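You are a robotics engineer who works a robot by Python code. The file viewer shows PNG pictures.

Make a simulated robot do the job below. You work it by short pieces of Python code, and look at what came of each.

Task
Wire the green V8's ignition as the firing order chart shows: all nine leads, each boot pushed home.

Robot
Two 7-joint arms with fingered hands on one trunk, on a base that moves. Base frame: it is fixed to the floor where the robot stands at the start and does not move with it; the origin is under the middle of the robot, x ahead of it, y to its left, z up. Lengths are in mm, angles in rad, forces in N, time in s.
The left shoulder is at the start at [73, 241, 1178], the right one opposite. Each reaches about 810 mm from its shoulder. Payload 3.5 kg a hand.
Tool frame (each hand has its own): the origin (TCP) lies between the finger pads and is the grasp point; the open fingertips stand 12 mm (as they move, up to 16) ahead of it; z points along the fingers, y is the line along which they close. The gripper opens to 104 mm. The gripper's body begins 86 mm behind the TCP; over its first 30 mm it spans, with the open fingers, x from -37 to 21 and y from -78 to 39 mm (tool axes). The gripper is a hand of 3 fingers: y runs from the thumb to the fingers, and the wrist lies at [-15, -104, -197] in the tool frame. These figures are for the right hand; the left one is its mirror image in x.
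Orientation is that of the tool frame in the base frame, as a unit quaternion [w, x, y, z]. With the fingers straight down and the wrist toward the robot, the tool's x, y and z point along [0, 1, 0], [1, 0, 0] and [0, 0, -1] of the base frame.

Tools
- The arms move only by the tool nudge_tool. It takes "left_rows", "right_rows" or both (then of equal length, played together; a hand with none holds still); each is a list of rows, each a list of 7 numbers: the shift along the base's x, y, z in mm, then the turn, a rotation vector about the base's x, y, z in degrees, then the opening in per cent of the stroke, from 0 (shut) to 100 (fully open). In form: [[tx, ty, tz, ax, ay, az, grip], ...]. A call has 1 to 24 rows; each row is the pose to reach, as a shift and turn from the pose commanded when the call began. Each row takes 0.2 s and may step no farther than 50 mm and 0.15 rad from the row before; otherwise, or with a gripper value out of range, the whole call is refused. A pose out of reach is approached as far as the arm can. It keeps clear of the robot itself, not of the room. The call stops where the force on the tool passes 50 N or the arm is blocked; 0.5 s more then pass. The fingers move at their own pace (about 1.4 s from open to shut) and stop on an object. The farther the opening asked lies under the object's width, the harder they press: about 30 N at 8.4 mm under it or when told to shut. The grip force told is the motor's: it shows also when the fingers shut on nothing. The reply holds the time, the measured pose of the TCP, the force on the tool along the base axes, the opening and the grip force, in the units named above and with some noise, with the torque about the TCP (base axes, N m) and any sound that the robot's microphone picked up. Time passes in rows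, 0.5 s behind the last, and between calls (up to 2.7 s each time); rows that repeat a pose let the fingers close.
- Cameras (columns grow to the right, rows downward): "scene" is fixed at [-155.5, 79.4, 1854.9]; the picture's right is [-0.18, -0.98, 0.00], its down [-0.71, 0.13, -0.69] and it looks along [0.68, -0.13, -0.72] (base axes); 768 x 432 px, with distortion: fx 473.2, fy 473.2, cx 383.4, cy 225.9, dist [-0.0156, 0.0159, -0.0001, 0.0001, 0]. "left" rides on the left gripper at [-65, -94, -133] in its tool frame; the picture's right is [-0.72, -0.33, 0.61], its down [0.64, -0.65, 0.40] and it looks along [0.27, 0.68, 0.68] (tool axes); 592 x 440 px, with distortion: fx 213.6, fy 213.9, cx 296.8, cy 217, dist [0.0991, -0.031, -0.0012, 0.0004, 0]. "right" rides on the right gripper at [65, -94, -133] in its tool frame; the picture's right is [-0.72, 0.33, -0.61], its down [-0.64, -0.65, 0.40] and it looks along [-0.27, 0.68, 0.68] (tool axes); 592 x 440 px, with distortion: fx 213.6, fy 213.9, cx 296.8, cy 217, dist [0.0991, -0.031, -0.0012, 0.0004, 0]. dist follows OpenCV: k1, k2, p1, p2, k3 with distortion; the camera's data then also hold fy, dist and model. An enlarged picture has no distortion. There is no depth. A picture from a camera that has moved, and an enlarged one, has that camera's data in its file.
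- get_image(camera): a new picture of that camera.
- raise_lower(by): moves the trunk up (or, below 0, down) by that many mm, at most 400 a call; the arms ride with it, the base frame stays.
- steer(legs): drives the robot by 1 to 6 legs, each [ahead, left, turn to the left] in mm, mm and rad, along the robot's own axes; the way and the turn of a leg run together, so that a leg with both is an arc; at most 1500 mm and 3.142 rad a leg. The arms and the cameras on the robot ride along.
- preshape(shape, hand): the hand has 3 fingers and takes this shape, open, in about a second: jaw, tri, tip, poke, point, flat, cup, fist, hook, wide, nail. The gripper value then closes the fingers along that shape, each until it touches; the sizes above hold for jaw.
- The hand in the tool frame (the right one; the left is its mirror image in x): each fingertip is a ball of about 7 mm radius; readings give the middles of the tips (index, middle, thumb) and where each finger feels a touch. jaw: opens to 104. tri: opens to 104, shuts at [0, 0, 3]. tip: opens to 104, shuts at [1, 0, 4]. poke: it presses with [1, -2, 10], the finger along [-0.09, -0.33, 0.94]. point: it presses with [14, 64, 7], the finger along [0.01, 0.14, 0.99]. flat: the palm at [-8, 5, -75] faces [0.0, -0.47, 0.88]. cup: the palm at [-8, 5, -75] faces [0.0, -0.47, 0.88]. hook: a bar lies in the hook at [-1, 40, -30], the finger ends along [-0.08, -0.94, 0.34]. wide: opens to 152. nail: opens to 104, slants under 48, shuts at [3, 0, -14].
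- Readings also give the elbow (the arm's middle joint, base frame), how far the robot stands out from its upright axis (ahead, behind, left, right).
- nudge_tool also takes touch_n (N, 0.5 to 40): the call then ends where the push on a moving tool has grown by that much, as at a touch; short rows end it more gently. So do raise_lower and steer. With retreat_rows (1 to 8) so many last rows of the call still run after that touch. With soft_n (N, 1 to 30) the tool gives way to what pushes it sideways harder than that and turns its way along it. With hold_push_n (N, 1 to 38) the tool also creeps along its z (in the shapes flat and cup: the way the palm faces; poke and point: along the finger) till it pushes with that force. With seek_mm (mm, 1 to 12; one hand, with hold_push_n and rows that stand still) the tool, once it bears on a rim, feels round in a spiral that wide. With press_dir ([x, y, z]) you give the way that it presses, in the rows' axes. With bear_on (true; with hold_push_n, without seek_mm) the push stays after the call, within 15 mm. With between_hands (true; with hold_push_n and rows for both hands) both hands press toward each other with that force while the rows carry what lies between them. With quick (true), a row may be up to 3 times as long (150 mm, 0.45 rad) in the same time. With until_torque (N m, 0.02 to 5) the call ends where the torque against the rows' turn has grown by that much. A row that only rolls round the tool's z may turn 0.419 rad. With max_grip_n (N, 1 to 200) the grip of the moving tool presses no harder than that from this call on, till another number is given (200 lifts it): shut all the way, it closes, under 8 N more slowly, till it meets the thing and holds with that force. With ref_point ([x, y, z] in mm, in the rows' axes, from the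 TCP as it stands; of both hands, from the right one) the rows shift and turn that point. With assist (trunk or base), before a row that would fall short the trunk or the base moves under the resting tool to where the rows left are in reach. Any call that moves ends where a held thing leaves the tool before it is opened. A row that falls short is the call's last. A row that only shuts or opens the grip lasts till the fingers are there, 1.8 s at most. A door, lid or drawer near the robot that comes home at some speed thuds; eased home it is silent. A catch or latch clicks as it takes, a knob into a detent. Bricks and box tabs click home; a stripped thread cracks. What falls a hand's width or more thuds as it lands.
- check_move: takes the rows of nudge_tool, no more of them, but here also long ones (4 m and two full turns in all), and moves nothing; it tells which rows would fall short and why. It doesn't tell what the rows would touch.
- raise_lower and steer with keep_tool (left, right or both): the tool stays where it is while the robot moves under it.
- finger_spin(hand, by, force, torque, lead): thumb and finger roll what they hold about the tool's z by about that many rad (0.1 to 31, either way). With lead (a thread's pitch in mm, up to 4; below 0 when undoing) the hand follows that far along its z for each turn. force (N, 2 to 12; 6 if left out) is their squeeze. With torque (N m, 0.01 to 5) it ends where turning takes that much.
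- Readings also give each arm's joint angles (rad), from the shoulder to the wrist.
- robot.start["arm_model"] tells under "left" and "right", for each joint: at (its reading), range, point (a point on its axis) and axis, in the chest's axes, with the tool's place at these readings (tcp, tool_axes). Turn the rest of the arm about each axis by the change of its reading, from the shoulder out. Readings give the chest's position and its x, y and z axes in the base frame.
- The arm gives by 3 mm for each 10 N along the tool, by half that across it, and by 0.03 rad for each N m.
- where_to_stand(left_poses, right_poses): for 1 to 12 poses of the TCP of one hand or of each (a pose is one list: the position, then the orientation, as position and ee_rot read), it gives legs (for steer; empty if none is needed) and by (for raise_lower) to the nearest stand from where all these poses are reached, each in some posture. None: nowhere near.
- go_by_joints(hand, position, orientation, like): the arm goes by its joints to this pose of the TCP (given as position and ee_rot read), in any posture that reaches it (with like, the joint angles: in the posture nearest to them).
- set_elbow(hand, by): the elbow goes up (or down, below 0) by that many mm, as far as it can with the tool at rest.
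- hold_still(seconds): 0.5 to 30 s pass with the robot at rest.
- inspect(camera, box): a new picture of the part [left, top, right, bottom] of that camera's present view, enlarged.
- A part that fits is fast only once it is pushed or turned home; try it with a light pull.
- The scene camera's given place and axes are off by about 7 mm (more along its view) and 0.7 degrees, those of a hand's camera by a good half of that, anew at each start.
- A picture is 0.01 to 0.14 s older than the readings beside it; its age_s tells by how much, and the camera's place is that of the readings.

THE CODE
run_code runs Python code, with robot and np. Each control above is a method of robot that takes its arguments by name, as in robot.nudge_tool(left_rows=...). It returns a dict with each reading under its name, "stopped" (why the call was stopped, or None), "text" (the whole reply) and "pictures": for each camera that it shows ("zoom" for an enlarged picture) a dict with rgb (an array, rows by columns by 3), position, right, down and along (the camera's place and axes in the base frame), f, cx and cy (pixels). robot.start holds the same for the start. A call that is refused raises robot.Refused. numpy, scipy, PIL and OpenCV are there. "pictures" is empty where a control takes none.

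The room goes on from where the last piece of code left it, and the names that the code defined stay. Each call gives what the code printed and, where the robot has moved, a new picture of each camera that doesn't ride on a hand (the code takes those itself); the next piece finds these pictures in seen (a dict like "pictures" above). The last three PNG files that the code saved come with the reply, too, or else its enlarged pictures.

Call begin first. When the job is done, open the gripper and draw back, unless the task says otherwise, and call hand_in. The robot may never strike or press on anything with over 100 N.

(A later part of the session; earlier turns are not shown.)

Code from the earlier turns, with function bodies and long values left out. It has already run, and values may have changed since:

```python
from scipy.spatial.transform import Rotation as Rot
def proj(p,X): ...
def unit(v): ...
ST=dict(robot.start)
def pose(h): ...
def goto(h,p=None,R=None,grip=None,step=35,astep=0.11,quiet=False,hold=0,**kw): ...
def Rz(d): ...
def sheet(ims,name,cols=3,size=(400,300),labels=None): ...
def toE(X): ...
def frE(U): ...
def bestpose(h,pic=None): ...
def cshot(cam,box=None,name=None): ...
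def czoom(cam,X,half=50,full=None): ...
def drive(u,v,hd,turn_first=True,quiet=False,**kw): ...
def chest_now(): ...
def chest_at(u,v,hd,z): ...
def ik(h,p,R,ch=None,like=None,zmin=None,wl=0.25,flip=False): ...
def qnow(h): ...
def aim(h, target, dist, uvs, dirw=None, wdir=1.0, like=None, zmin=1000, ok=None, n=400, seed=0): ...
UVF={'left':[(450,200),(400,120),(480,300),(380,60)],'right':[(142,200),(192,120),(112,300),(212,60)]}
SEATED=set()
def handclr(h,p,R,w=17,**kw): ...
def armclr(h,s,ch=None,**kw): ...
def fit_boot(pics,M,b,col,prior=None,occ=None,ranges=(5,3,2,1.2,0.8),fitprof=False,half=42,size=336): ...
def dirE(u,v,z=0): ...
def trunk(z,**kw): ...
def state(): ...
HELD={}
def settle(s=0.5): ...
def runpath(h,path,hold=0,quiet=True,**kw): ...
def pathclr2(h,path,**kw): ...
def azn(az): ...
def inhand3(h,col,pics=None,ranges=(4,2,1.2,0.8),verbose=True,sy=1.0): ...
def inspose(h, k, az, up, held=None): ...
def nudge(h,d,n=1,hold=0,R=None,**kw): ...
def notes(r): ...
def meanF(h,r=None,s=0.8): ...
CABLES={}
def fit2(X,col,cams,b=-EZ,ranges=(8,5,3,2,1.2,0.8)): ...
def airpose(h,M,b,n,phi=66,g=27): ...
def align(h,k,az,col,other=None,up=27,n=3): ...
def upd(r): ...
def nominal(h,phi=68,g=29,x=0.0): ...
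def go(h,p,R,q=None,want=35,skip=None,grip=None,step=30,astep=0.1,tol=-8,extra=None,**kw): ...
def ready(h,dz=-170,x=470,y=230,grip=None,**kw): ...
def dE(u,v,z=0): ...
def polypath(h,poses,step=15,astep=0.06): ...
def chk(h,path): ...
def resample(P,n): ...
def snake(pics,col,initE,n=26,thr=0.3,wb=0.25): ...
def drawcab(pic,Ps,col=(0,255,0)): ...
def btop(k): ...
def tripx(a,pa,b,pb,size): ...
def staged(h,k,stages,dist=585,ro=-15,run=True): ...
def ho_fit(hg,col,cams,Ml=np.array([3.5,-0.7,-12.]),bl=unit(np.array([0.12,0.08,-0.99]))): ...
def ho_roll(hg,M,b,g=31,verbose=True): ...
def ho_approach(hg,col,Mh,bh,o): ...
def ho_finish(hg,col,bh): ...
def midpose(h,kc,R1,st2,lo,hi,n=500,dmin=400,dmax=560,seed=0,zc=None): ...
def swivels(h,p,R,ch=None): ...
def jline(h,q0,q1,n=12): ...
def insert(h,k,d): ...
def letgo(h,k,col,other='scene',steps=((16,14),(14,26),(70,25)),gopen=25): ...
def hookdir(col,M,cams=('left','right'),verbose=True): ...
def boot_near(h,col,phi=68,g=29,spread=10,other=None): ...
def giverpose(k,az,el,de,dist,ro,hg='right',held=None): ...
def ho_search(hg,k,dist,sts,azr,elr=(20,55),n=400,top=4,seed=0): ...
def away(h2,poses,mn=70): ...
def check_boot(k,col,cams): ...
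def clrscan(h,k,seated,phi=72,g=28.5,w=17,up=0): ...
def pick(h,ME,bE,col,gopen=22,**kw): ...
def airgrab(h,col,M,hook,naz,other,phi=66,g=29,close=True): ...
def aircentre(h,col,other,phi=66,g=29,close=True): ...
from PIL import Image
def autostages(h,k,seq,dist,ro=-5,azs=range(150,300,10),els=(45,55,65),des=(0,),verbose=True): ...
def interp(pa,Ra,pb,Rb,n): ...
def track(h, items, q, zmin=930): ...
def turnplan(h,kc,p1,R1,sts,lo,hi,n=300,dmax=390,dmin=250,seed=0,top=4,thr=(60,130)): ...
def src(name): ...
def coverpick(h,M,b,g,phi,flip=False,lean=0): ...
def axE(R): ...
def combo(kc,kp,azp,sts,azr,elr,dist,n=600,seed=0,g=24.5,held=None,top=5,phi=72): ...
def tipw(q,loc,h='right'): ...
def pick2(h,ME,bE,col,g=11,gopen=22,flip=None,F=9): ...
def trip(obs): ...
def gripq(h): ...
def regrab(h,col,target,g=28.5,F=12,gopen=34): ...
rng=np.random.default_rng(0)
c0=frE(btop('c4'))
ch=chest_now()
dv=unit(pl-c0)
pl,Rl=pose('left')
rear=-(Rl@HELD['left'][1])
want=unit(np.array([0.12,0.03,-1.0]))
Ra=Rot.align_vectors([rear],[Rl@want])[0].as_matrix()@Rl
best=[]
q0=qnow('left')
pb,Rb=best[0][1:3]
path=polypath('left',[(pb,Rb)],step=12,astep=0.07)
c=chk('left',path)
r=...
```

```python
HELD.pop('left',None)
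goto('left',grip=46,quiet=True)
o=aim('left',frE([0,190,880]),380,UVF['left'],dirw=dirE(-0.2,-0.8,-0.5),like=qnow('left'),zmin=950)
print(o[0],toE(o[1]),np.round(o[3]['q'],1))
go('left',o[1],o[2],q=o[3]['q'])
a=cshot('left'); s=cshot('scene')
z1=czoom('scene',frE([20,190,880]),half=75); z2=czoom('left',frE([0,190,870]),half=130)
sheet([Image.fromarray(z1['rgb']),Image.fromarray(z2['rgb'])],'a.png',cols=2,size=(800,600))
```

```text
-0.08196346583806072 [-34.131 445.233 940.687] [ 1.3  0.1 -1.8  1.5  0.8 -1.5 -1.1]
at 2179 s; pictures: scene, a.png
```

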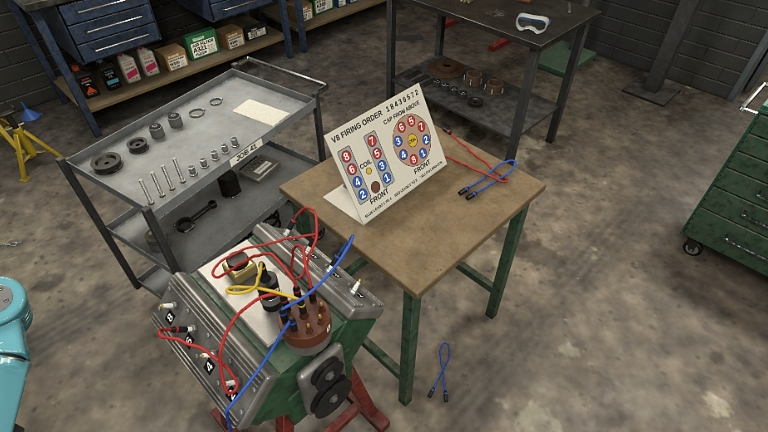

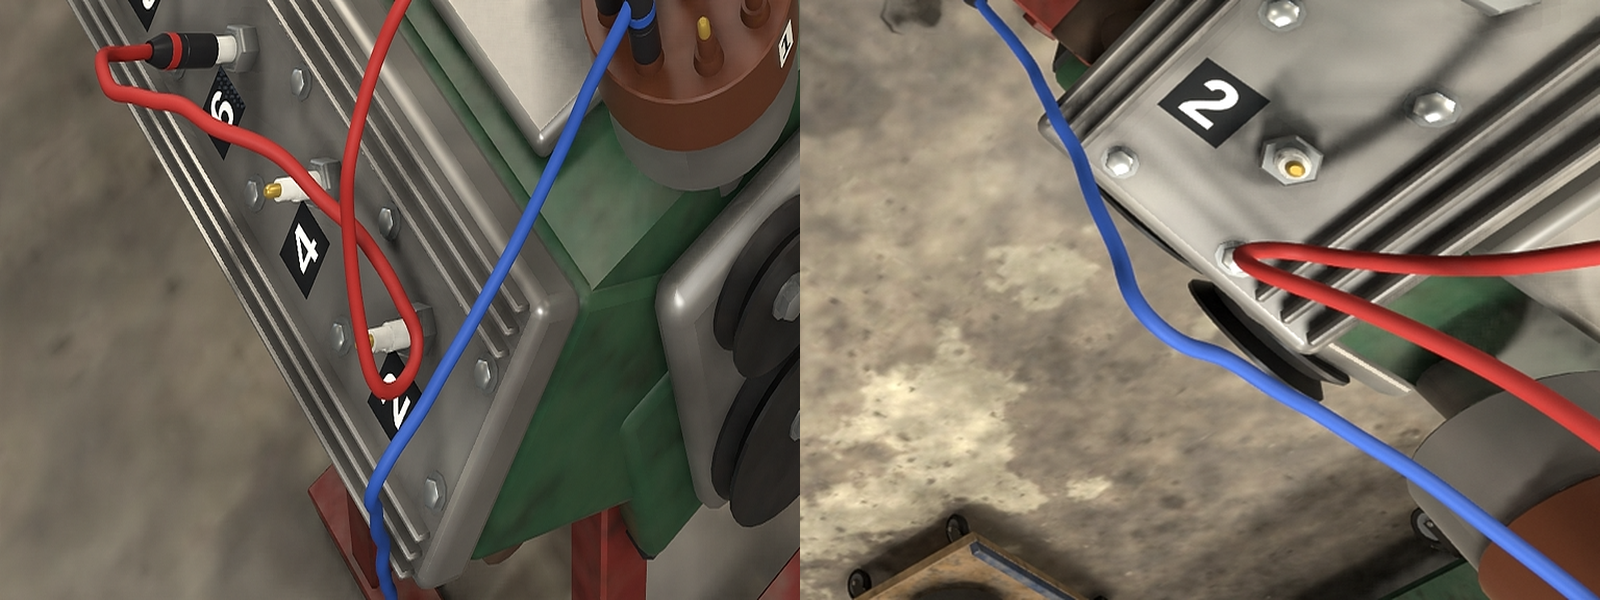

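```python
Xg=frE([-20,270,700])
o=aim('left',Xg,330,UVF['left'],dirw=dirE(-0.55,-0.7,-0.4),like=qnow('left'),zmin=850)
print(o[0],toE(o[1]),np.round(o[3]['q'],1),handclr('left',o[1],o[2],46))
a=cshot('left'); print(proj(a,Xg))
z2=czoom('left',Xg,half=90)
sheet([Image.fromarray(a['rgb']),Image.fromarray(z2['rgb'])],'a.png',cols=2,size=(800,600))
```

```text
0.1313805914818683 [ -9.457 458.932 813.62 ] [ 0.4  0.4 -1.2  1.5 -0.3 -0.5 -0.8] (np.float64(205.3137290213692), np.float64(223.6079535715385))
[[379.76  219.444]]
at 2179 s; pictures: a.png
```

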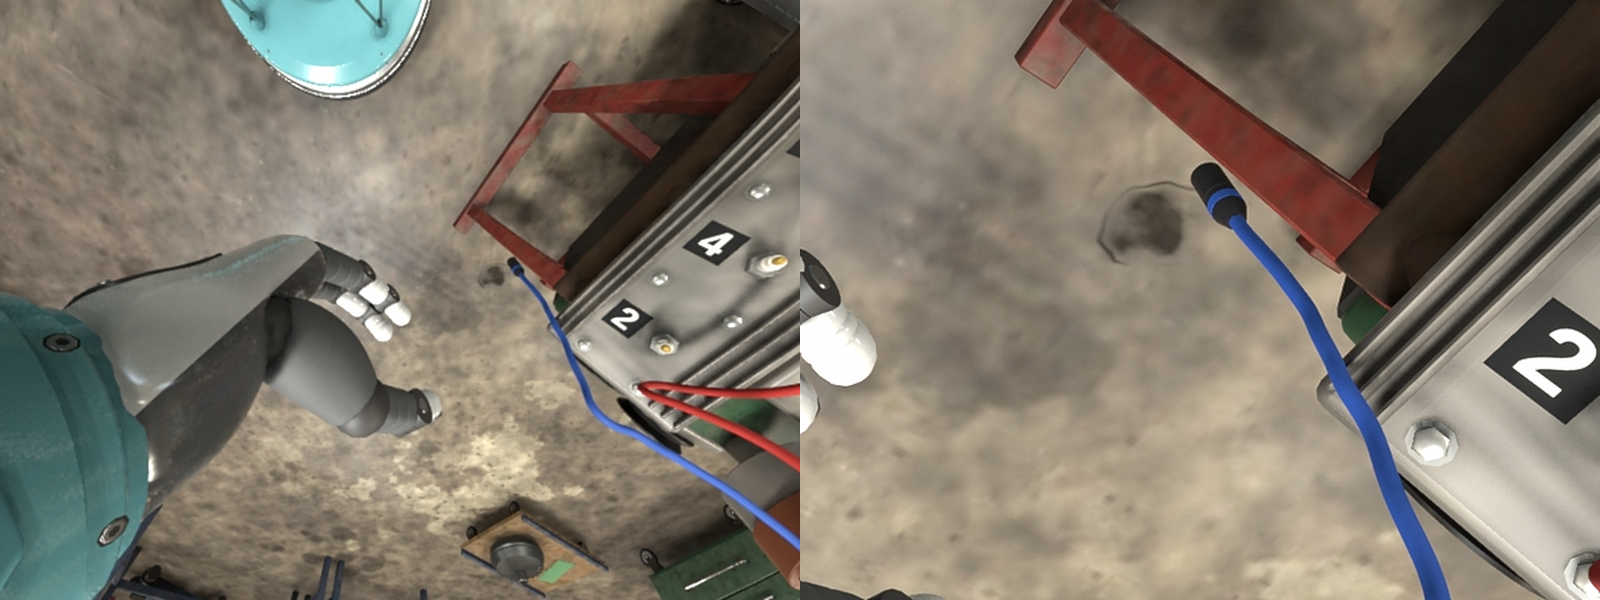

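```python
zA=z2; aA=a
go('left',o[1],o[2],q=o[3]['q']); settle(1)
a=cshot('left'); zB=czoom('left',Xg,half=110)
sheet([Image.fromarray(a['rgb']),Image.fromarray(zB['rgb'])],'a.png',cols=2,size=(800,600))
```

```text
at 2183 s; pictures: scene, a.png
```

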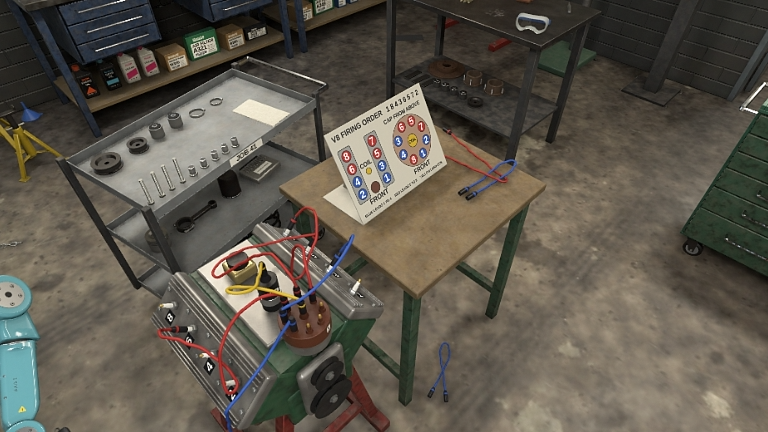

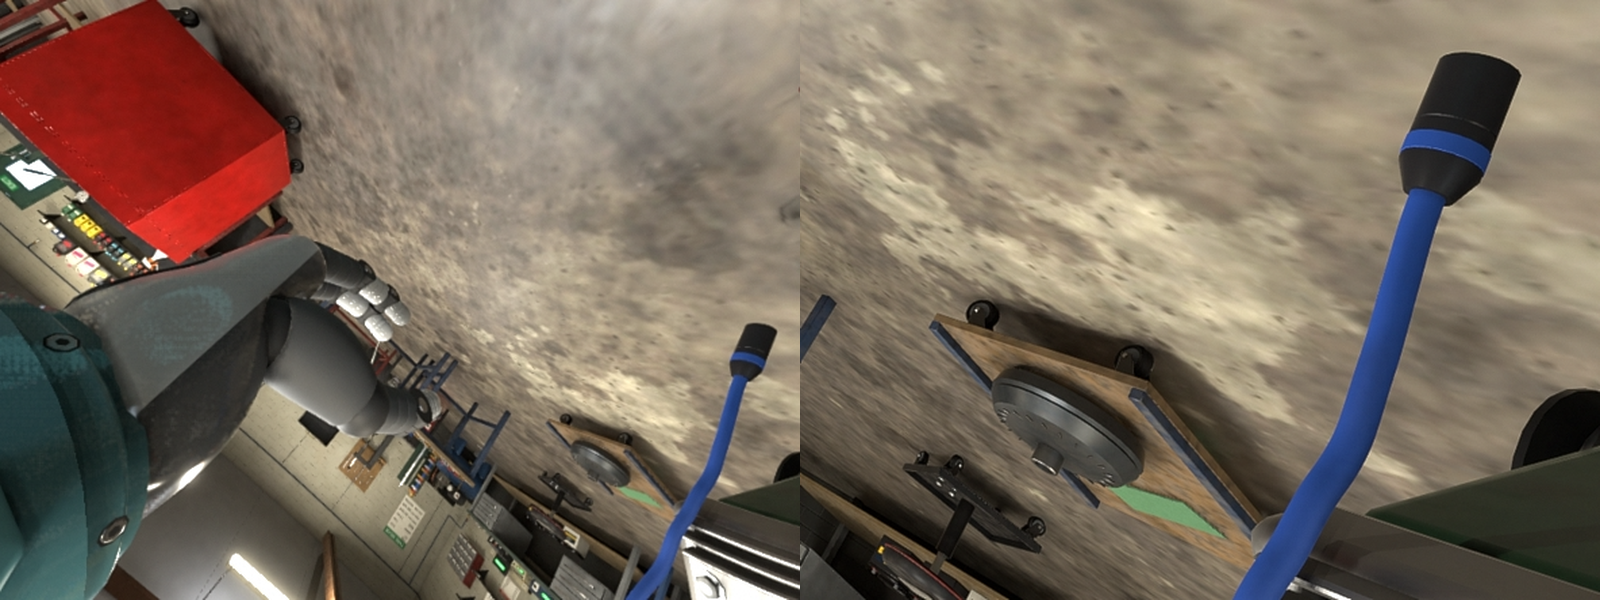

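```python
Xm=tripx(zA,(403,170),zB,(682,60),(800,600)); Xr=tripx(zA,(435,220),zB,(628,200),(800,600)); print(Xm,Xr)
bE=unit(Xm-Xr)
f=fit_boot([zA,zB],frE(Xm),dirE(*bE),'blue',ranges=(8,5,3,2,1.2,0.8))
MB,BB=f['M'],f['b']; print(toE(MB),(toE(MB+100*BB)-toE(MB))/100,f['n'],f['N'])
A=btop('c4'); B=toE(MB-44*BB)
S=snake([aA,a,z1,zB],'blue',np.array([A,[-25,100,990],[-35,190,930],[-30,230,860],[-15,255,780],B]))
sheet(f['ims']+[drawcab(p,[S]) for p in (aA,a,z1)],'a.png',cols=3,size=(560,420))
for naz in range(180,361,15):
    p,R=airpose('left',MB,BB,azn(naz),66,24.5); pp=p-unit(azn(naz)-BB*(azn(naz)@BB))*60
    print(naz,np.round(axE(R)[1],1),np.round(handclr('left',p,R,46)),np.round(handclr('left',p,R,30)))
```

```text
[ 15.349 266.043 605.3  ] [  8.978 259.326 652.243]
[ 13.67  263.208 605.351] [ 0.131  0.135 -0.982] 108 122
  cable length 483 [[-16, 40, 997], [-18, 91, 950], [-9, 103, 939], [-19, 162, 905], [-30, 220, 885], [-22, 245, 841], [-8, 248, 785], [4, 253, 727], [8, 258, 668]]
180 [0.  1.  0.1] [  21. -100.] [  21. -100.]
195 [-0.3  1.   0.1] [ 27. -82.] [ 27. -82.]
210 [-0.5  0.9  0. ] [ 33. -67.] [ 33. -67.]
225 [-0.7  0.7  0. ] [ 40. -49.] [ 40. -49.]
240 [-0.9  0.5 -0. ] [ 47. -31.] [ 47. -31.]
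255 [-1.   0.3 -0.1] [ 54. -12.] [ 54. -12.]
270 [-1.   0.  -0.1] [55.  7.] [55.  7.]
285 [-1.  -0.3 -0.2] [50. 23.] [50. 23.]
300 [-0.8 -0.5 -0.2] [45. 33.] [45. 33.]
315 [-0.7 -0.7 -0.2] [39. 29.] [39. 29.]
330 [-0.5 -0.8 -0.2] [32. 25.] [32. 25.]
345 [-0.3 -1.  -0.2] [26. 20.] [26. 20.]
360 [-0.  -1.  -0.1] [21. 16.] [21. 16.]
at 2183 s; pictures: a.png
```

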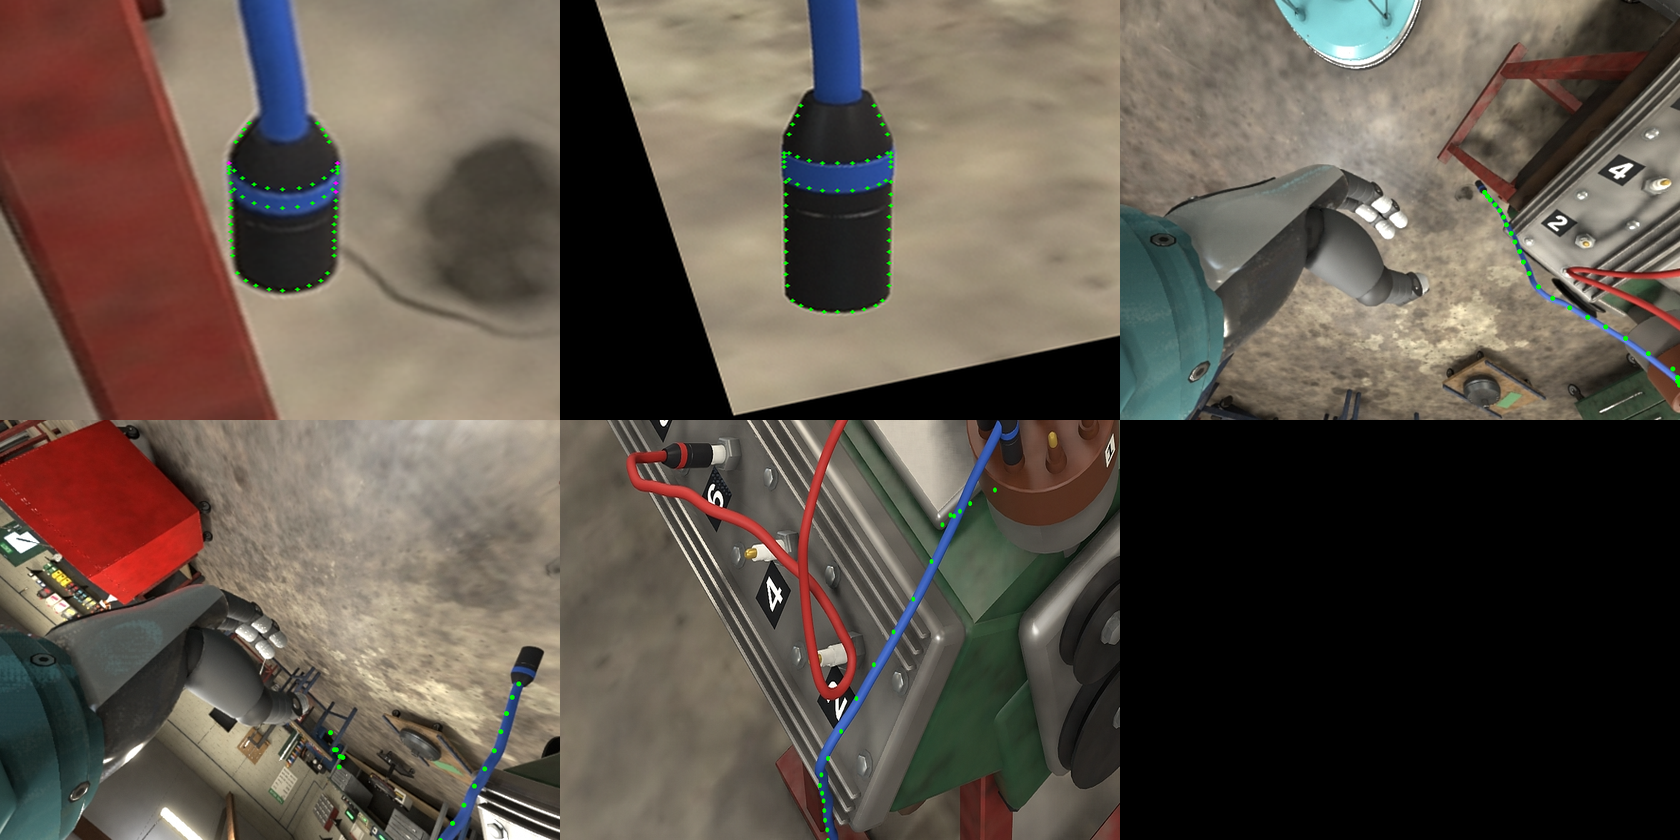

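```python
naz=300
pG,RG=airpose('left',MB,BB,azn(naz),66,24.5); nn=unit(azn(naz)-BB*(azn(naz)@BB)); ppG=pG-nn*70
hl=nominal('left',70,24)
res=[]
for st in [(u,v,hd,z) for u in (60,140,220,300,380) for v in (660,720,780,840) for hd in (-165,-150,-135,-120,-105) for z in (1000,1060,1120,1180)]:
    ch=chest_at(*st); ss=[ik('left',p,R,ch,zmin=650) for p,R in ((pG,RG),(ppG,RG))]
    if any(s is None for s in ss): continue
    ch2=chest_at(*st[:3],max(st[3],1180))
    s2=[ik('left',*inspose('left','p4',218,u_,hl),ch2,zmin=800) for u_ in (0,60)]
    if any(s is None for s in s2): continue
    sc=min(s['score'] for s in ss+s2)-0.3*max(0,max(s['q'][5] for s in ss+s2)+0.7)
    res.append((round(float(sc),2),st,np.round(ss[0]['q'],1).tolist(),np.round(s2[0]['q'],1).tolist(),round(float(armclr('left',ss[0],ch)))))
res.sort(key=lambda x:-x[0])
for r_ in res[:10]: print(r_)
```

```text
(0.44, (300, 840, -135, 1000), [1.2, 0.5, -1.2, 1.6, 0.5, -1.4, 0.5], [0.5, 0.7, -0.9, 1.8, -0.8, -1.3, 0.7], 40)
(0.44, (380, 780, -150, 1060), [1.0, 0.6, -1.1, 1.5, 0.4, -1.4, 0.7], [0.3, 0.6, -0.7, 1.9, -0.9, -1.5, 0.6], -2)
(0.44, (380, 840, -150, 1000), [1.1, 0.7, -1.0, 1.6, 0.5, -1.4, 0.5], [0.3, 0.7, -0.6, 1.8, -0.8, -1.4, 0.7], 36)
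(0.44, (380, 840, -150, 1060), [1.1, 0.7, -1.2, 1.3, 0.5, -1.2, 0.6], [0.3, 0.7, -0.6, 1.8, -0.8, -1.4, 0.7], 25)
(0.43, (60, 840, -105, 1000), [1.1, 0.4, -1.1, 1.7, 0.5, -1.4, 0.2], [0.4, 0.7, -0.8, 1.9, -0.8, -0.7, 0.6], 74)
(0.43, (60, 840, -105, 1060), [1.0, 0.4, -1.2, 1.5, 0.4, -1.2, 0.1], [0.4, 0.7, -0.8, 1.9, -0.8, -0.7, 0.6], 74)
(0.43, (60, 840, -105, 1120), [0.9, 0.3, -1.1, 1.3, 0.4, -1.0, 0.1], [0.4, 0.7, -0.8, 1.9, -0.8, -0.7, 0.6], 74)
(0.43, (220, 840, -120, 1000), [1.2, 0.3, -1.1, 1.6, 0.4, -1.4, 0.4], [0.7, 0.7, -1.2, 1.8, -0.7, -1.2, 0.8], 69)
(0.43, (220, 840, -120, 1060), [1.1, 0.3, -1.2, 1.3, 0.4, -1.2, 0.3], [0.7, 0.7, -1.2, 1.8, -0.7, -1.2, 0.8], 69)
(0.43, (300, 780, -135, 1060), [1.0, 0.4, -1.2, 1.5, 0.3, -1.4, 0.6], [0.5, 0.7, -1.0, 2.0, -0.8, -1.5, 0.7], 23)
at 2183 s; pictures: none, as the robot has not moved
```

```python
CABLES['up']=np.array([frE(x) for x in [btop('c4'),[-20,100,965],[-25,165,925],[-30,220,885],[-22,245,841],[-8,248,785],[4,253,727],[8,258,668],[13,263,606]]])
ready('right',dz=-40,x=400,y=380,grip=24)
drive(225,845,-122,turn_first=False)
r=upd(robot.raise_lower(by=1075-ST['chest position'][2],keep_tool='left'))
state()
s=ik('left',ppG,RG,zmin=650,like=qnow('left'),wl=0.02); print(s['score'],np.round(s['q'],1),armclr('left',s),handclr('left',ppG,RG,46))
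go('left',ppG,RG,q=s['q'],grip=46,want=25)
CABLES.pop('up')
f=fit2(MB-22*BB,'blue',('left',),b=BB); print(toE(f['M']),toE(MB))
a=cshot('left'); sheet([Image.fromarray(a['rgb'])]+f['ims'],'a.png',cols=2,size=(592,440))
```

```text
stance [ 223.254  842.618 -122.037] stop None t 2187.0 []
t 2191 stance [ 223.  843. -122.] chest z 1075.1
  L E [  5.2 431.  815.6] F [-0.9, 0.4, 0.0] w 46.6 gf 0.1 q [ 1.09  0.57 -1.44  2.4   0.06 -1.35 -0.68]
  R E [-310.   707.5 1035. ] F [-0.9, 0.4, -0.1] w 25.4 gf 0.1 q [ 0.34  1.12  0.87  2.27  1.68 -1.68  0.12]
0.4052886513848762 [ 1.   0.2 -1.1  1.4  0.2 -1.3  0.4] 99.17601932908292 (np.float64(56.2256392965252), np.float64(68.77609041701051))
boot at E [ 14.8 264.4 596.5] axis E [ 0.131  0.135 -0.982] edges 0 0
[ 14.849 264.427 596.513] [ 13.67  263.208 605.351]
at 2195 s; pictures: scene, a.png
```

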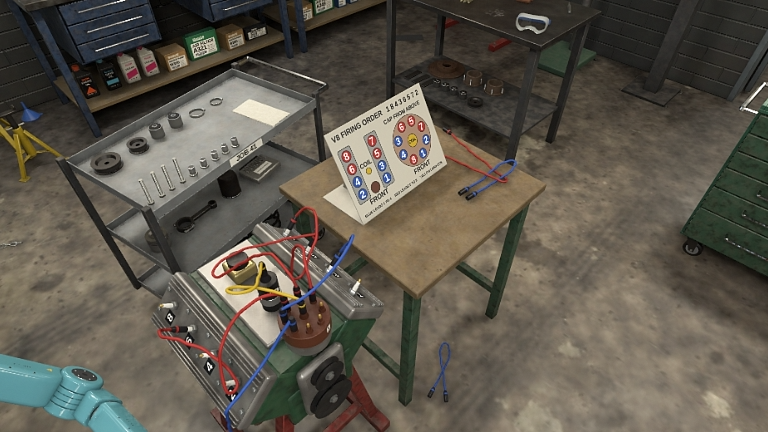

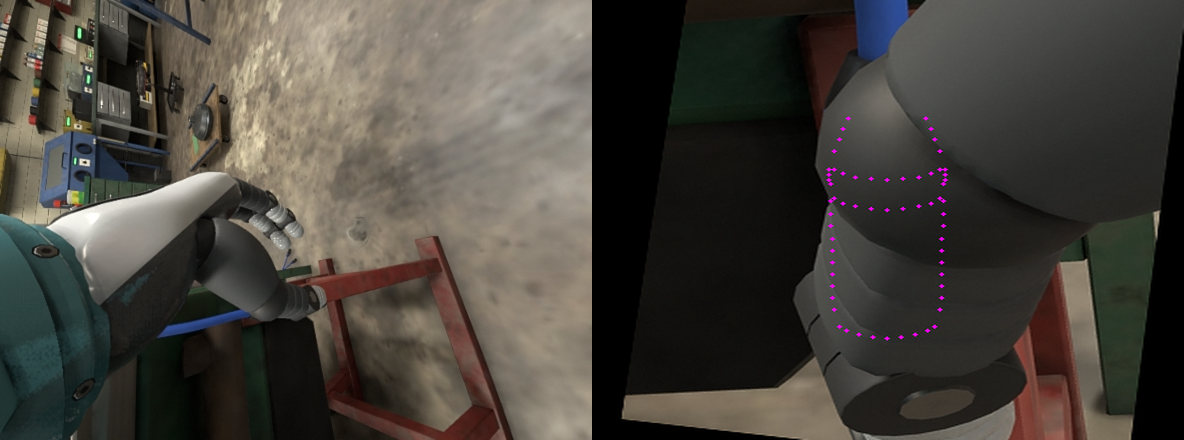

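```python
r=goto('left',pG,RG,step=12,quiet=True,hold=3); print(notes(r),ST['left_touch'])
f=boot_near('left','blue',66,24.5,8)
z=czoom('left',bestpose('left')[0],60); sheet([Image.fromarray(z['rgb'])]+f['ims'],'a.png',cols=2,size=(592,440)); print(toE(MB))
```

```text
[] None
  err [-2.7 -3.9 -5.6] axis [-0.36  0.05  0.93] edges 61 62 E [ 13.5 266.4 610.3]
[ 13.67  263.208 605.351]
at 2197 s; pictures: scene, a.png
```

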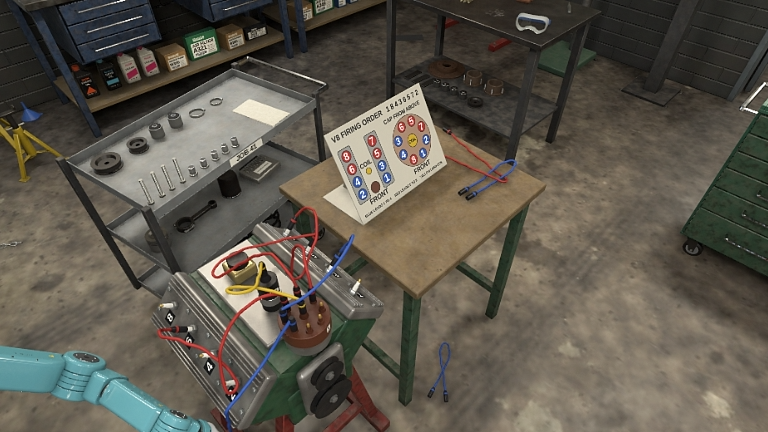

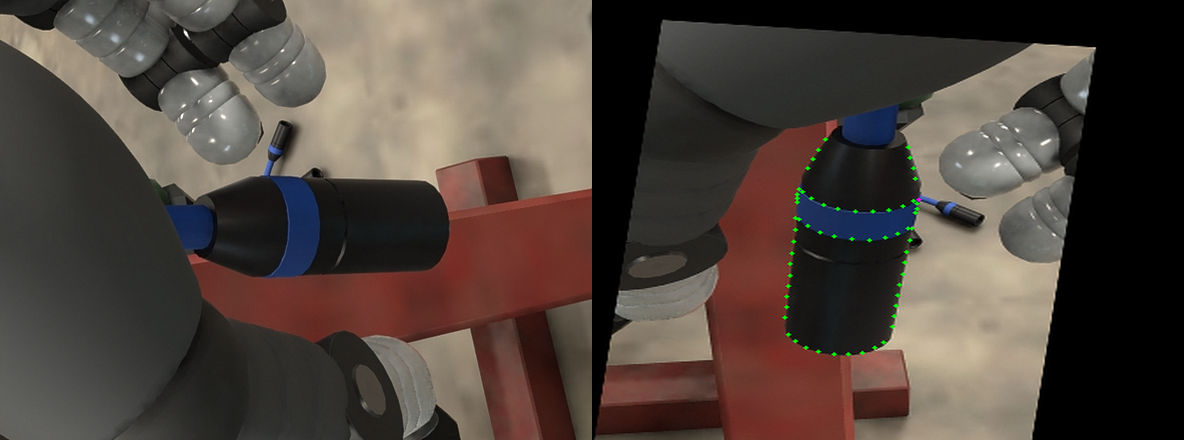

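```python
f=regrab('left','blue',(-2.3,0.0,-2.0),g=24,F=16,gopen=40)
def squeeze(h,F=17):
    ask=F
    for i in range(3):
        r=nudge(h,[0,0,0],hold=3,max_grip_n=float(min(ask,40))); gf=r[h+'_grip_force']; print('  ask %.0f got %.1f'%(ask,gf),gripq(h))
        if gf>F-1.5: break
        ask*=F/max(gf,5)
    return gf
print(ST['left_grip_force'])
if gripq('left') is not None: squeeze('left',17)
f=inhand3('left','blue')
z=czoom('left',bestpose('left')[0],50); Image.fromarray(z['rgb']).save('a.png')
k='p4'
for a_ in (200,210,220,230):
    p0_,R0_=inspose('left',k,a_,0); p1_,R1_=inspose('left',k,a_,45)
    print(a_,np.round(handclr('left',p0_,R0_,17,skip='p4')),np.round(handclr('left',p1_,R1_,17)),np.round(R1_.T@unit(frE(btop('c4'))-p1_),1))
```

```text
err [-2.7 -3.7 -5.3] axis [-0.36  0.05  0.93] edges 62 62 E [ 13.6 266.5 609.9]
  err [-2.8 -0.5 -1.1] axis [-0.37  0.05  0.93] edges 63 63 E [ 13.4 266.6 610.3]
  err [-1.3  0.5 -2.1] axis [-0.37  0.05  0.93] edges 62 63 E [ 13.9 266.5 610.7]
  err [-2.9  0.6 -1.4] axis [-0.37  0.05  0.93] edges 63 63 E [ 13.4 266.8 609.8]
  5N (9.2, [1.1, 1.3], 1.0) [[-5.1, 7.1, 6.1], [6.1, 8.1, 3.1], [0.2, -7.1, 3.3]]
  16N (7.2, [0.4, 2.4], 1.0) [[-6.3, 7.7, 4.3], [6.2, 8.7, 3.2], [0.2, -6.2, 3.0]]
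  left mouth [-8.4  1.1 25.6] axis [-0.335  0.005  0.942] held at s=23.8 c [-0.4  1.   3.2] edges 36 38 moved 1.8 mm 4.4 deg
11.4
  ask 17 got 15.4 (6.6, [0.9, 2.1], 2.0)
  ask 19 got 18.9 (6.5, [-0.5, 1.6], 1.6)
  left mouth [-9.1  0.7 24.8] axis [-0.33   0.004  0.944] held at s=23.3 c [-1.4  0.6  2.9] edges 38 40 moved 1.1 mm 0.3 deg
200 [35. 33.] [28. 51.] [0.4 0.8 0.4]
210 [31. 29.] [22. 49.] [0.3 0.9 0.3]
220 [25. 25.] [16. 46.] [0.2 0.9 0.3]
230 [20. 21.] [10. 43.] [-0.   1.   0.2]
at 2211 s; pictures: scene, a.png
```

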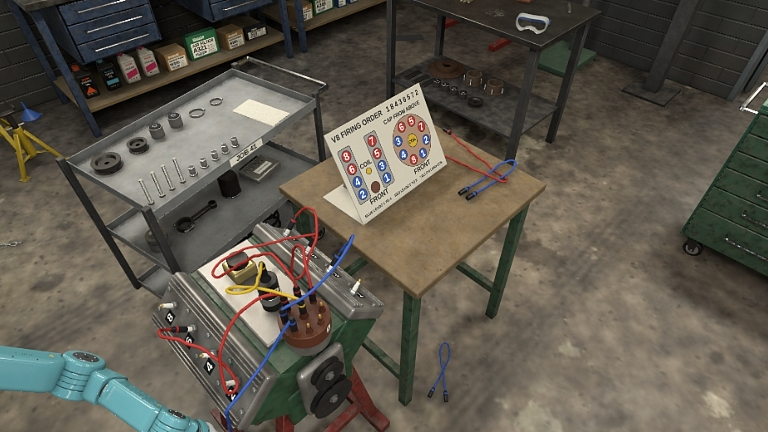

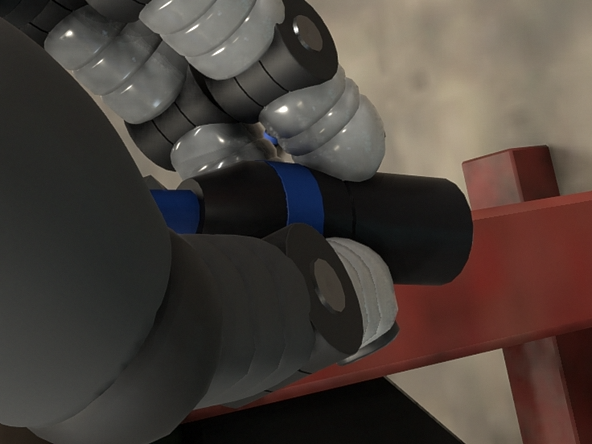

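```python
az=215
pl,Rl=pose('left')
r=goto('left',frE([20,310,700]),Rl,quiet=True,step=18); print(notes(r),gripq('left'),ST['left_contact_force'])
trunk(1235); print(toE(pose('left')[0]),gripq('left'))
pl,Rl=pose('left'); p1,R1=inspose('left',k,az,60); I=interp(pl,Rl,p1,R1,10)
wp=[(frE([40,325,1000]),I[1][1]),(frE([130,320,1020]),I[4][1])]
path=polypath('left',wp,step=22,astep=0.1); c=chk('left',path); print(c[:60],pathclr2('left',path))
if c.startswith('every'):
    r=runpath('left',path); print(notes(r),gripq('left'),r['left_grip_force'])
f=inhand3('left','blue',ranges=(7,4,2,1.2,0.8))
a=cshot('left'); z1=czoom('scene',frE([80,200,960]),half=90)
sheet([Image.fromarray(a['rgb']),Image.fromarray(z1['rgb'])],'a.png',cols=2,size=(760,520)); state()
```

```text
[] (6.5, [-0.5, 2.2], 1.8) [0.5, 0.1, -0.2]
  * left_touch [[-6.4, 6.8, 4.2], [5.4, 7.3, 3.2], [-0.3, -6.0, 2.6]]
[ 20.581 309.894 857.6  ] (6.8, [-0.3, 1.9], 0.5)
every row is in reach
left fingertips at the last pose, as n (np.float64(75.74217595904396), np.float64(385.9499409938751))
[] (5.1, [0.7, 4.1], 1.5) 18.3
  left mouth [-6.9 -0.6 25.9] axis [-0.23  -0.116  0.966] held at s=23.1 c [-1.6  2.1  3.6] edges 37 38 moved 2.7 mm 9.1 deg
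t 2218 stance [ 223.  843. -122.] chest z 1233.0
  L E [ 131.3  320.6 1021.1] F [0.5, -0.3, -1.0] w 5.1 gf 18.3 q [ 0.74  0.52 -0.77  2.29 -0.   -1.78  0.14]
  R E [-309.1  707.7 1195.3] F [-0.9, 0.1, -0.7] w 25.4 gf 0.1 q [ 0.35  1.18  0.57  2.15  1.58 -1.55  0.08]
at 2219 s; pictures: scene, a.png
```

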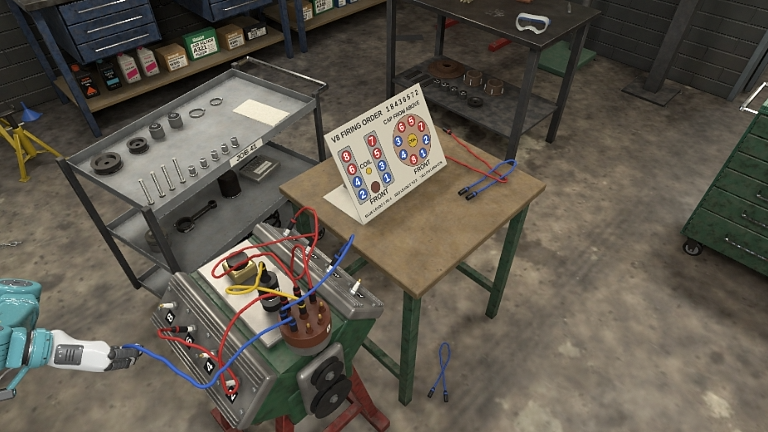

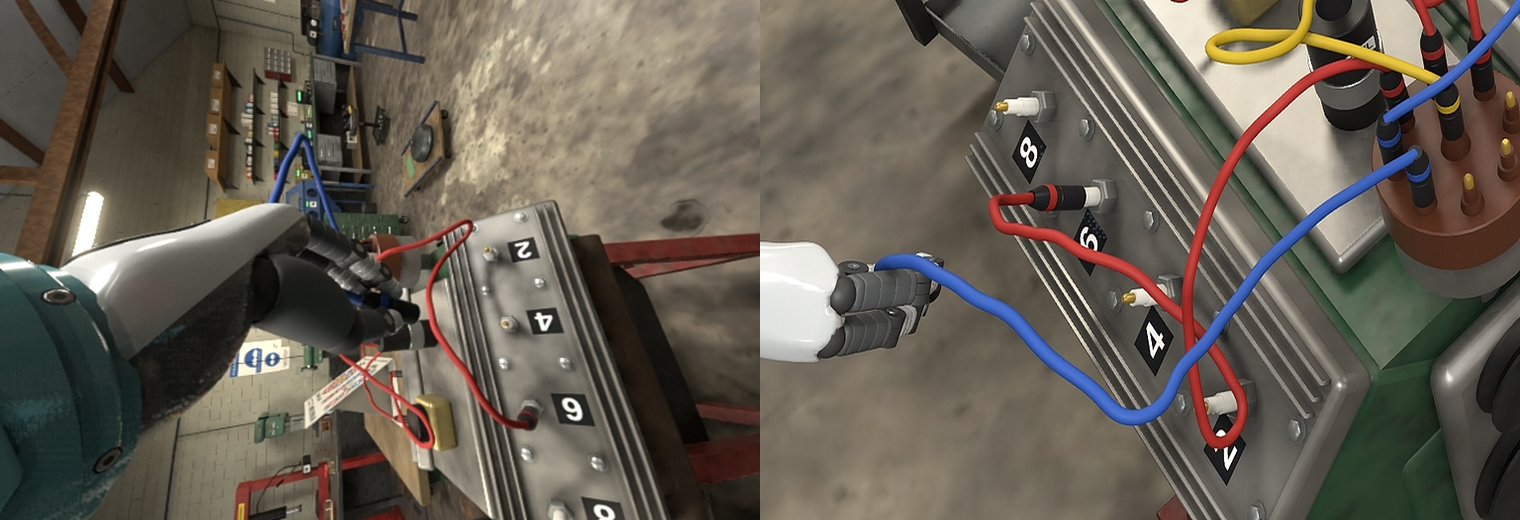

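```python
r=nudge('left',[0,0,0],hold=1,max_grip_n=16.5)
pl,Rl=pose('left'); p1,R1=inspose('left',k,az,40); p2,R2=inspose('left',k,az,70); I=interp(pl,Rl,p1,R1,10)
wp=[(frE([145,320,930]),I[7][1]),(p2+dE(0,10,-8),R1),(p1,R1)]
path=polypath('left',wp,step=18,astep=0.09); c=chk('left',path); print(c[:60],pathclr2('left',path))
if c.startswith('every'):
    r=runpath('left',path,hold=1); print(notes(r),gripq('left'),r['left_grip_force'])
    if not r['stopped']:
        f=inhand3('left','blue',ranges=(7,4,2,1.2,0.8))
        f,d,ok=align('left',k,az,'blue','scene')
        print(ok,d,gripq('left'))
state()
```

```text
every row is in reach
left fingertips at the last pose, as n (np.float64(18.07316696194936), np.float64(466.91210828626834))
[] (4.6, [0.1, 4.7], 0.9) 16.7
  left mouth [-6.3 -1.  26.5] axis [-0.211 -0.147  0.966] held at s=24.0 c [-1.2  2.6  3.3] edges 38 40 moved 0.9 mm 2.1 deg
  register ['p4'] [-0.58 -0.29  0.59]
  register ['p4'] [-0.01 -0.07 -0.03]
  left mouth [-6.1  0.2 28.3] axis [-0.231 -0.155  0.96 ] held at s=25.5 c [-0.2  4.1  3.7] edges 49 51 moved 2.1 mm 1.3 deg
  lateral [ 0.2 -2.7  2.4] up 38.3 tilt 2.2
  register ['p4'] [-0.55 -0.14  2.16]
  register ['p4'] [-0.14  0.28  0.  ]
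  left mouth [-6.5  0.3 27.8] axis [-0.238 -0.141  0.961] held at s=24.6 c [-0.7  3.7  4.2] edges 51 53 moved 0.7 mm 0.9 deg
  lateral [-1.4  0.3 -1. ] up 27.7 tilt 0.9
  register ['p4'] [0.07 0.09 1.59]
  register ['p4'] [-0.14  0.43  0.05]
  left mouth [-6.3 -0.1 27.6] axis [-0.229 -0.148  0.962] held at s=24.9 c [-0.7  3.6  3.7] edges 51 53 moved 0.5 mm 0.7 deg
  lateral [1.  0.4 0.2] up 27.4 tilt 0.3
True [0.074 0.094 1.586] (4.6, [0.9, 3.8], 2.2)
t 2224 stance [ 223.  843. -122.] chest z 1233.2
  L E [148.9 238.2 869.9] F [-0.2, 0.1, -0.5] w 4.6 gf 16.2 q [ 0.38  0.7  -0.93  1.75 -0.98 -0.88  0.96]
  R E [-309.4  707.7 1195.1] F [0.1, 0.2, -0.6] w 25.4 gf 0.2 q [ 0.35  1.18  0.57  2.15  1.58 -1.55  0.08]
at 2224 s; pictures: scene, 3553_zoom.png, 3555_zoom.png, 3557_zoom.png
```

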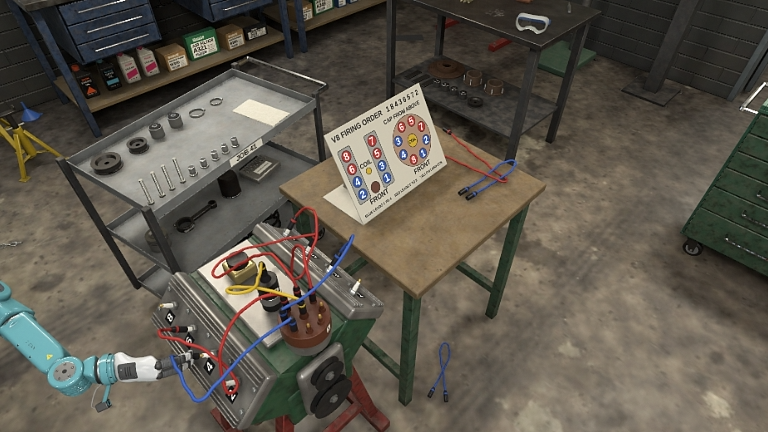

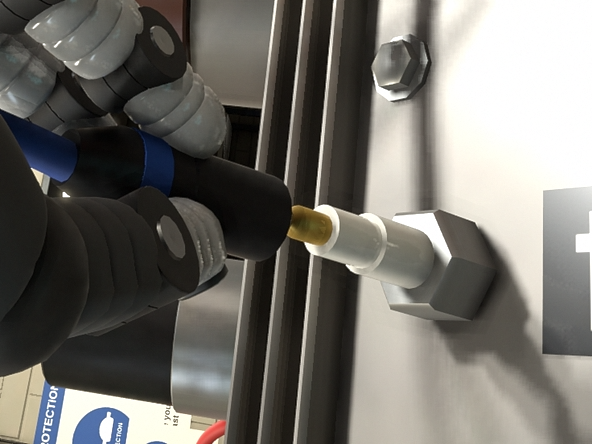

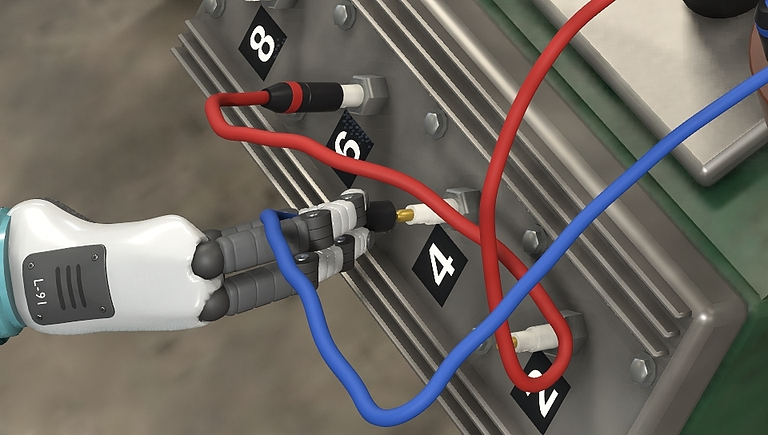

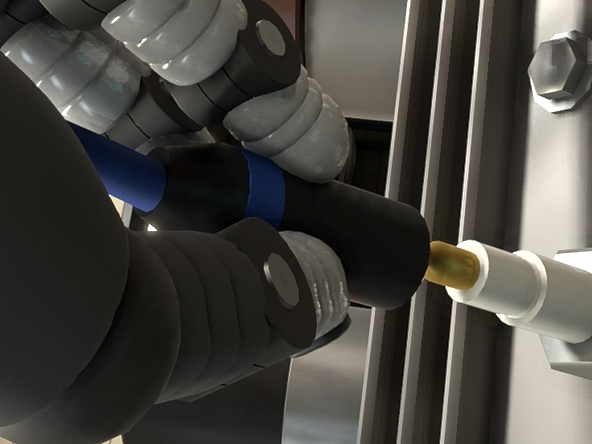

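```python
snap,up,F0=insert('left',k,d)
```

```text
up 14.9 lat [-0.1 -0.  -0. ] Fax -0.4 Flat [ 0.1  0.2 -0.1] w 4.6  []
  up 11.9 lat [-0.   0.2 -0.2] Fax -0.1 Flat [ 0.2 -0.7  0.7] w 4.6  []
  up 9.0 lat [-0.1 -0.4  0.3] Fax 4.0 Flat [0.6 0.3 0.1] w 4.6  []
  up 6.5 lat [ 0.  -0.6  0.5] Fax 6.2 Flat [ 0.1  0.6 -0.5] w 4.9  []
  grip 4.9 19.2 [[-7.0, 8.1, 4.9], [6.6, 8.8, 3.1], [1.6, -4.2, 3.0]]
  up 5.5 lat [-0.4 -0.1 -0.1] Fax 11.2 Flat [ 0.7  1.3 -0.7] w 5.0  []
  up 3.4 lat [0.5 0.1 0.3] Fax 15.3 Flat [ 1.   0.9 -0.2] w 4.8  []
  HEARD snap
  up -1.1 lat [ 0.3  0.3 -0.1] Fax 13.0 Flat [ 0.7  0.7 -0.2] w 4.9  [('heard', 'snap')]
   [[-5.9, 7.9, 3.9], [7.2, 9.9, 4.5], [1.1, -3.9, 3.0]] 19.0
snap True
t 2235 stance [ 223.  842. -122.] chest z 1234.5
  L E [149.9 219.5 850.2] F [-2.4, -1.4, -0.5] w 4.9 gf 19.4 q [ 0.4   0.66 -0.92  1.62 -1.06 -0.82  1.06]
  R E [-310.4  708.  1194.6] F [-0.6, -0.3, -0.9] w 25.4 gf 0.1 q [ 0.35  1.18  0.57  2.15  1.58 -1.55  0.08]
at 2235 s; pictures: scene, a.png
```

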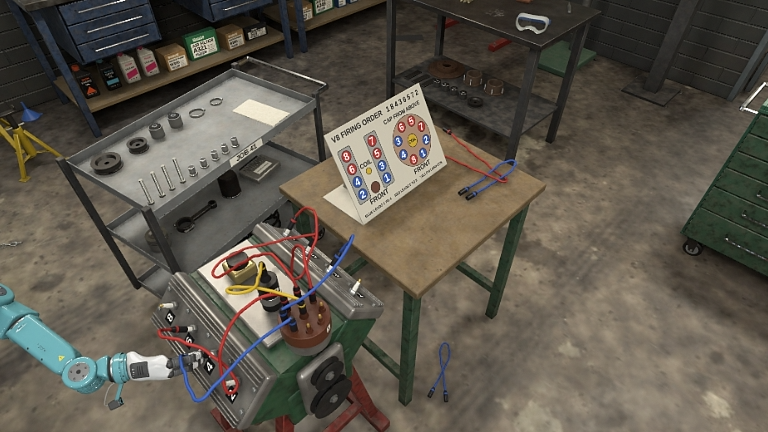

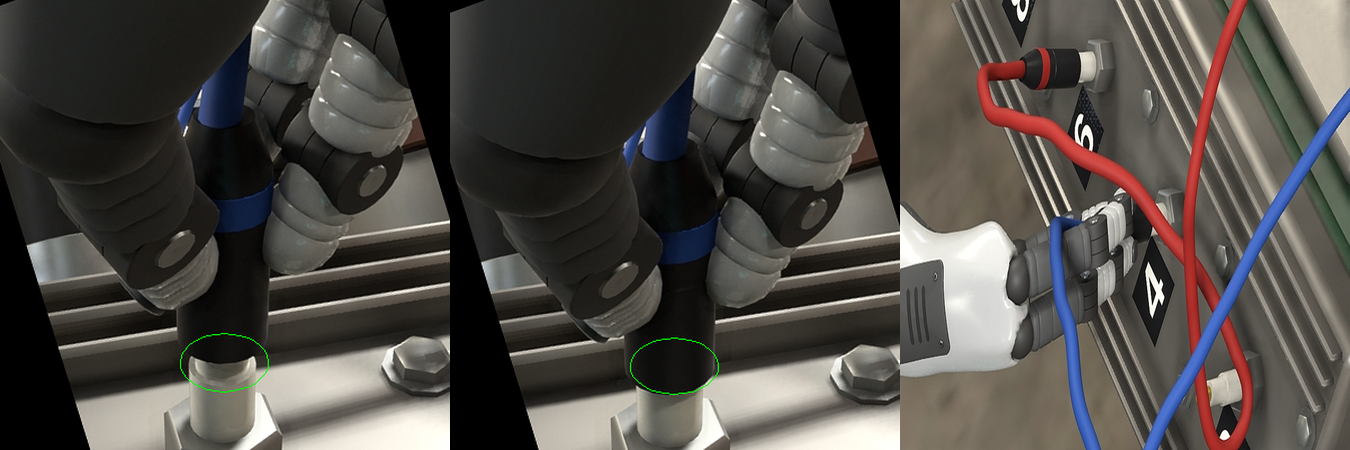

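```python
r=letgo('left',k,'blue','scene')
pl,Rl=pose('left'); r=goto('left',pl+dE(0,70,0),Rl,quiet=True,step=15); print(notes(r),ST['left_contact_force'])
print(SEATED); state()
a=cshot('left'); z1=czoom('scene',frE([80,200,930]),half=90)
sheet([Image.fromarray(a['rgb']),Image.fromarray(z1['rgb'])],'a.png',cols=2,size=(760,520))
```

```text
standing: up -0.1 tilt [-0.5 -0.6  0.2] edges 58 63
  way out [[36.0, 69.0], [52.0, 90.0], [75.0, 119.0]]
  [] [-1.5, -1.1, 2.1]   [] [-0.1, 0.5, -0.2]   [] [0.3, 0.4, -0.4] 
[] [-1.6, -0.3, 0.3]
{'p7', 'p4', 'c5', 'c3', 'coil', 'p5', 'c7', 'p6', 'cc', 'c4', 'p3', 'c6'}
t 2242 stance [ 223.  843. -122.] chest z 1234.3
  L E [146.1 401.6 873.3] F [-1.6, -0.3, 0.3] w 26.3 gf 0.0 q [ 0.12  0.59 -1.07  2.05 -1.23 -1.2   0.8 ]
  R E [-310.   708.3 1194.8] F [-0.1, -0.1, -0.1] w 25.4 gf 0.0 q [ 0.35  1.18  0.57  2.15  1.58 -1.55  0.08]
at 2242 s; pictures: scene, a.png
```

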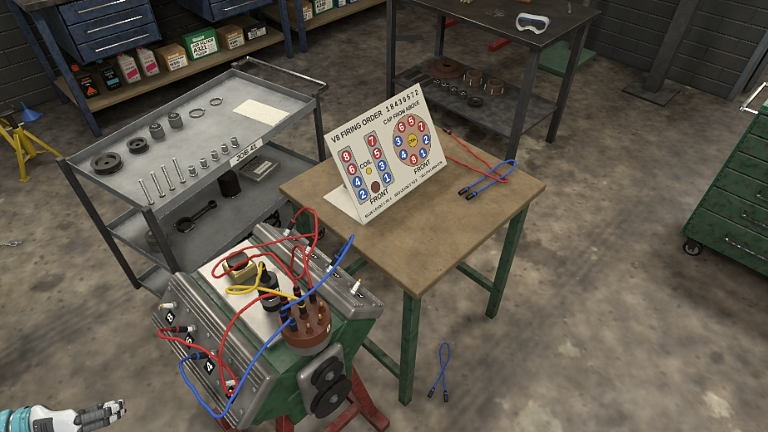

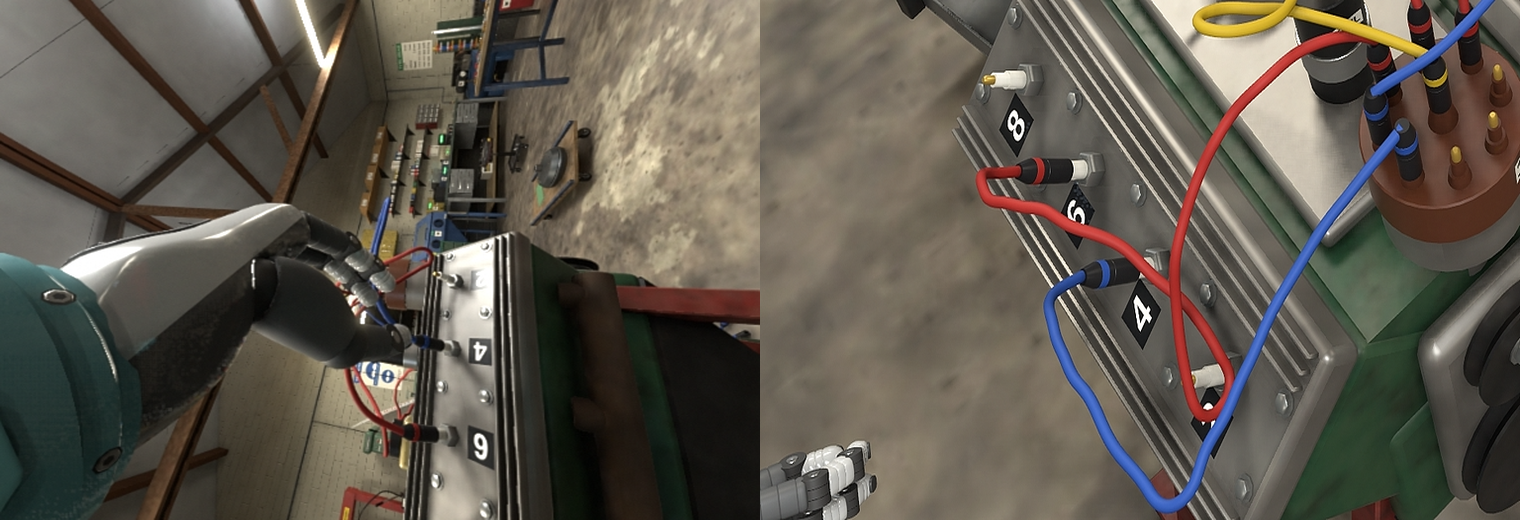

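```python
aL=cshot('left')
o=aim('left',frE([70,200,930]),380,UVF['left'],dirw=dirE(-0.45,-0.6,-0.65),like=qnow('left'),zmin=950)
print(o[0],toE(o[1]),np.round(o[3]['q'],1))
pl,Rl=pose('left'); goto('left',pl+dE(40,30,120),Rl,quiet=True)
go('left',o[1],o[2],q=o[3]['q'])
a=cshot('left'); s=cshot('scene')
S4=snake([a,z1,aL],'blue',np.array([btop('c4'),[-20,90,990],[-20,170,970],[-20,260,950],[0,290,930],[70,290,920],[130,270,900],btop('p4')]))
S6=snake([a,z1,aL],'red',np.array([toE(x) for x in CABLES['6']]),n=28)
sheet([drawcab(p,[S4,S6]) for p in (a,z1)],'a.png',cols=2,size=(760,520))
```

```text
-0.13366553276877793 [ 158.33   258.976 1172.304] [-0.3  2.   0.3  2.2 -0.5 -0.1  1.8]
  cable length 472 [[-16, 40, 997], [-27, 157, 958], [-39, 191, 947], [-50, 220, 936], [-53, 254, 925], [-21, 269, 924], [45, 269, 923], [113, 260, 907], [140, 243, 872]]
  cable length 654 [[40, 16, 997], [44, 81, 1033], [53, 128, 1017], [71, 209, 987], [20, 206, 906], [54, 200, 895], [98, 216, 950], [183, 242, 928], [218, 258, 909], [245, 228, 866]]
at 2246 s; pictures: scene, a.png
```

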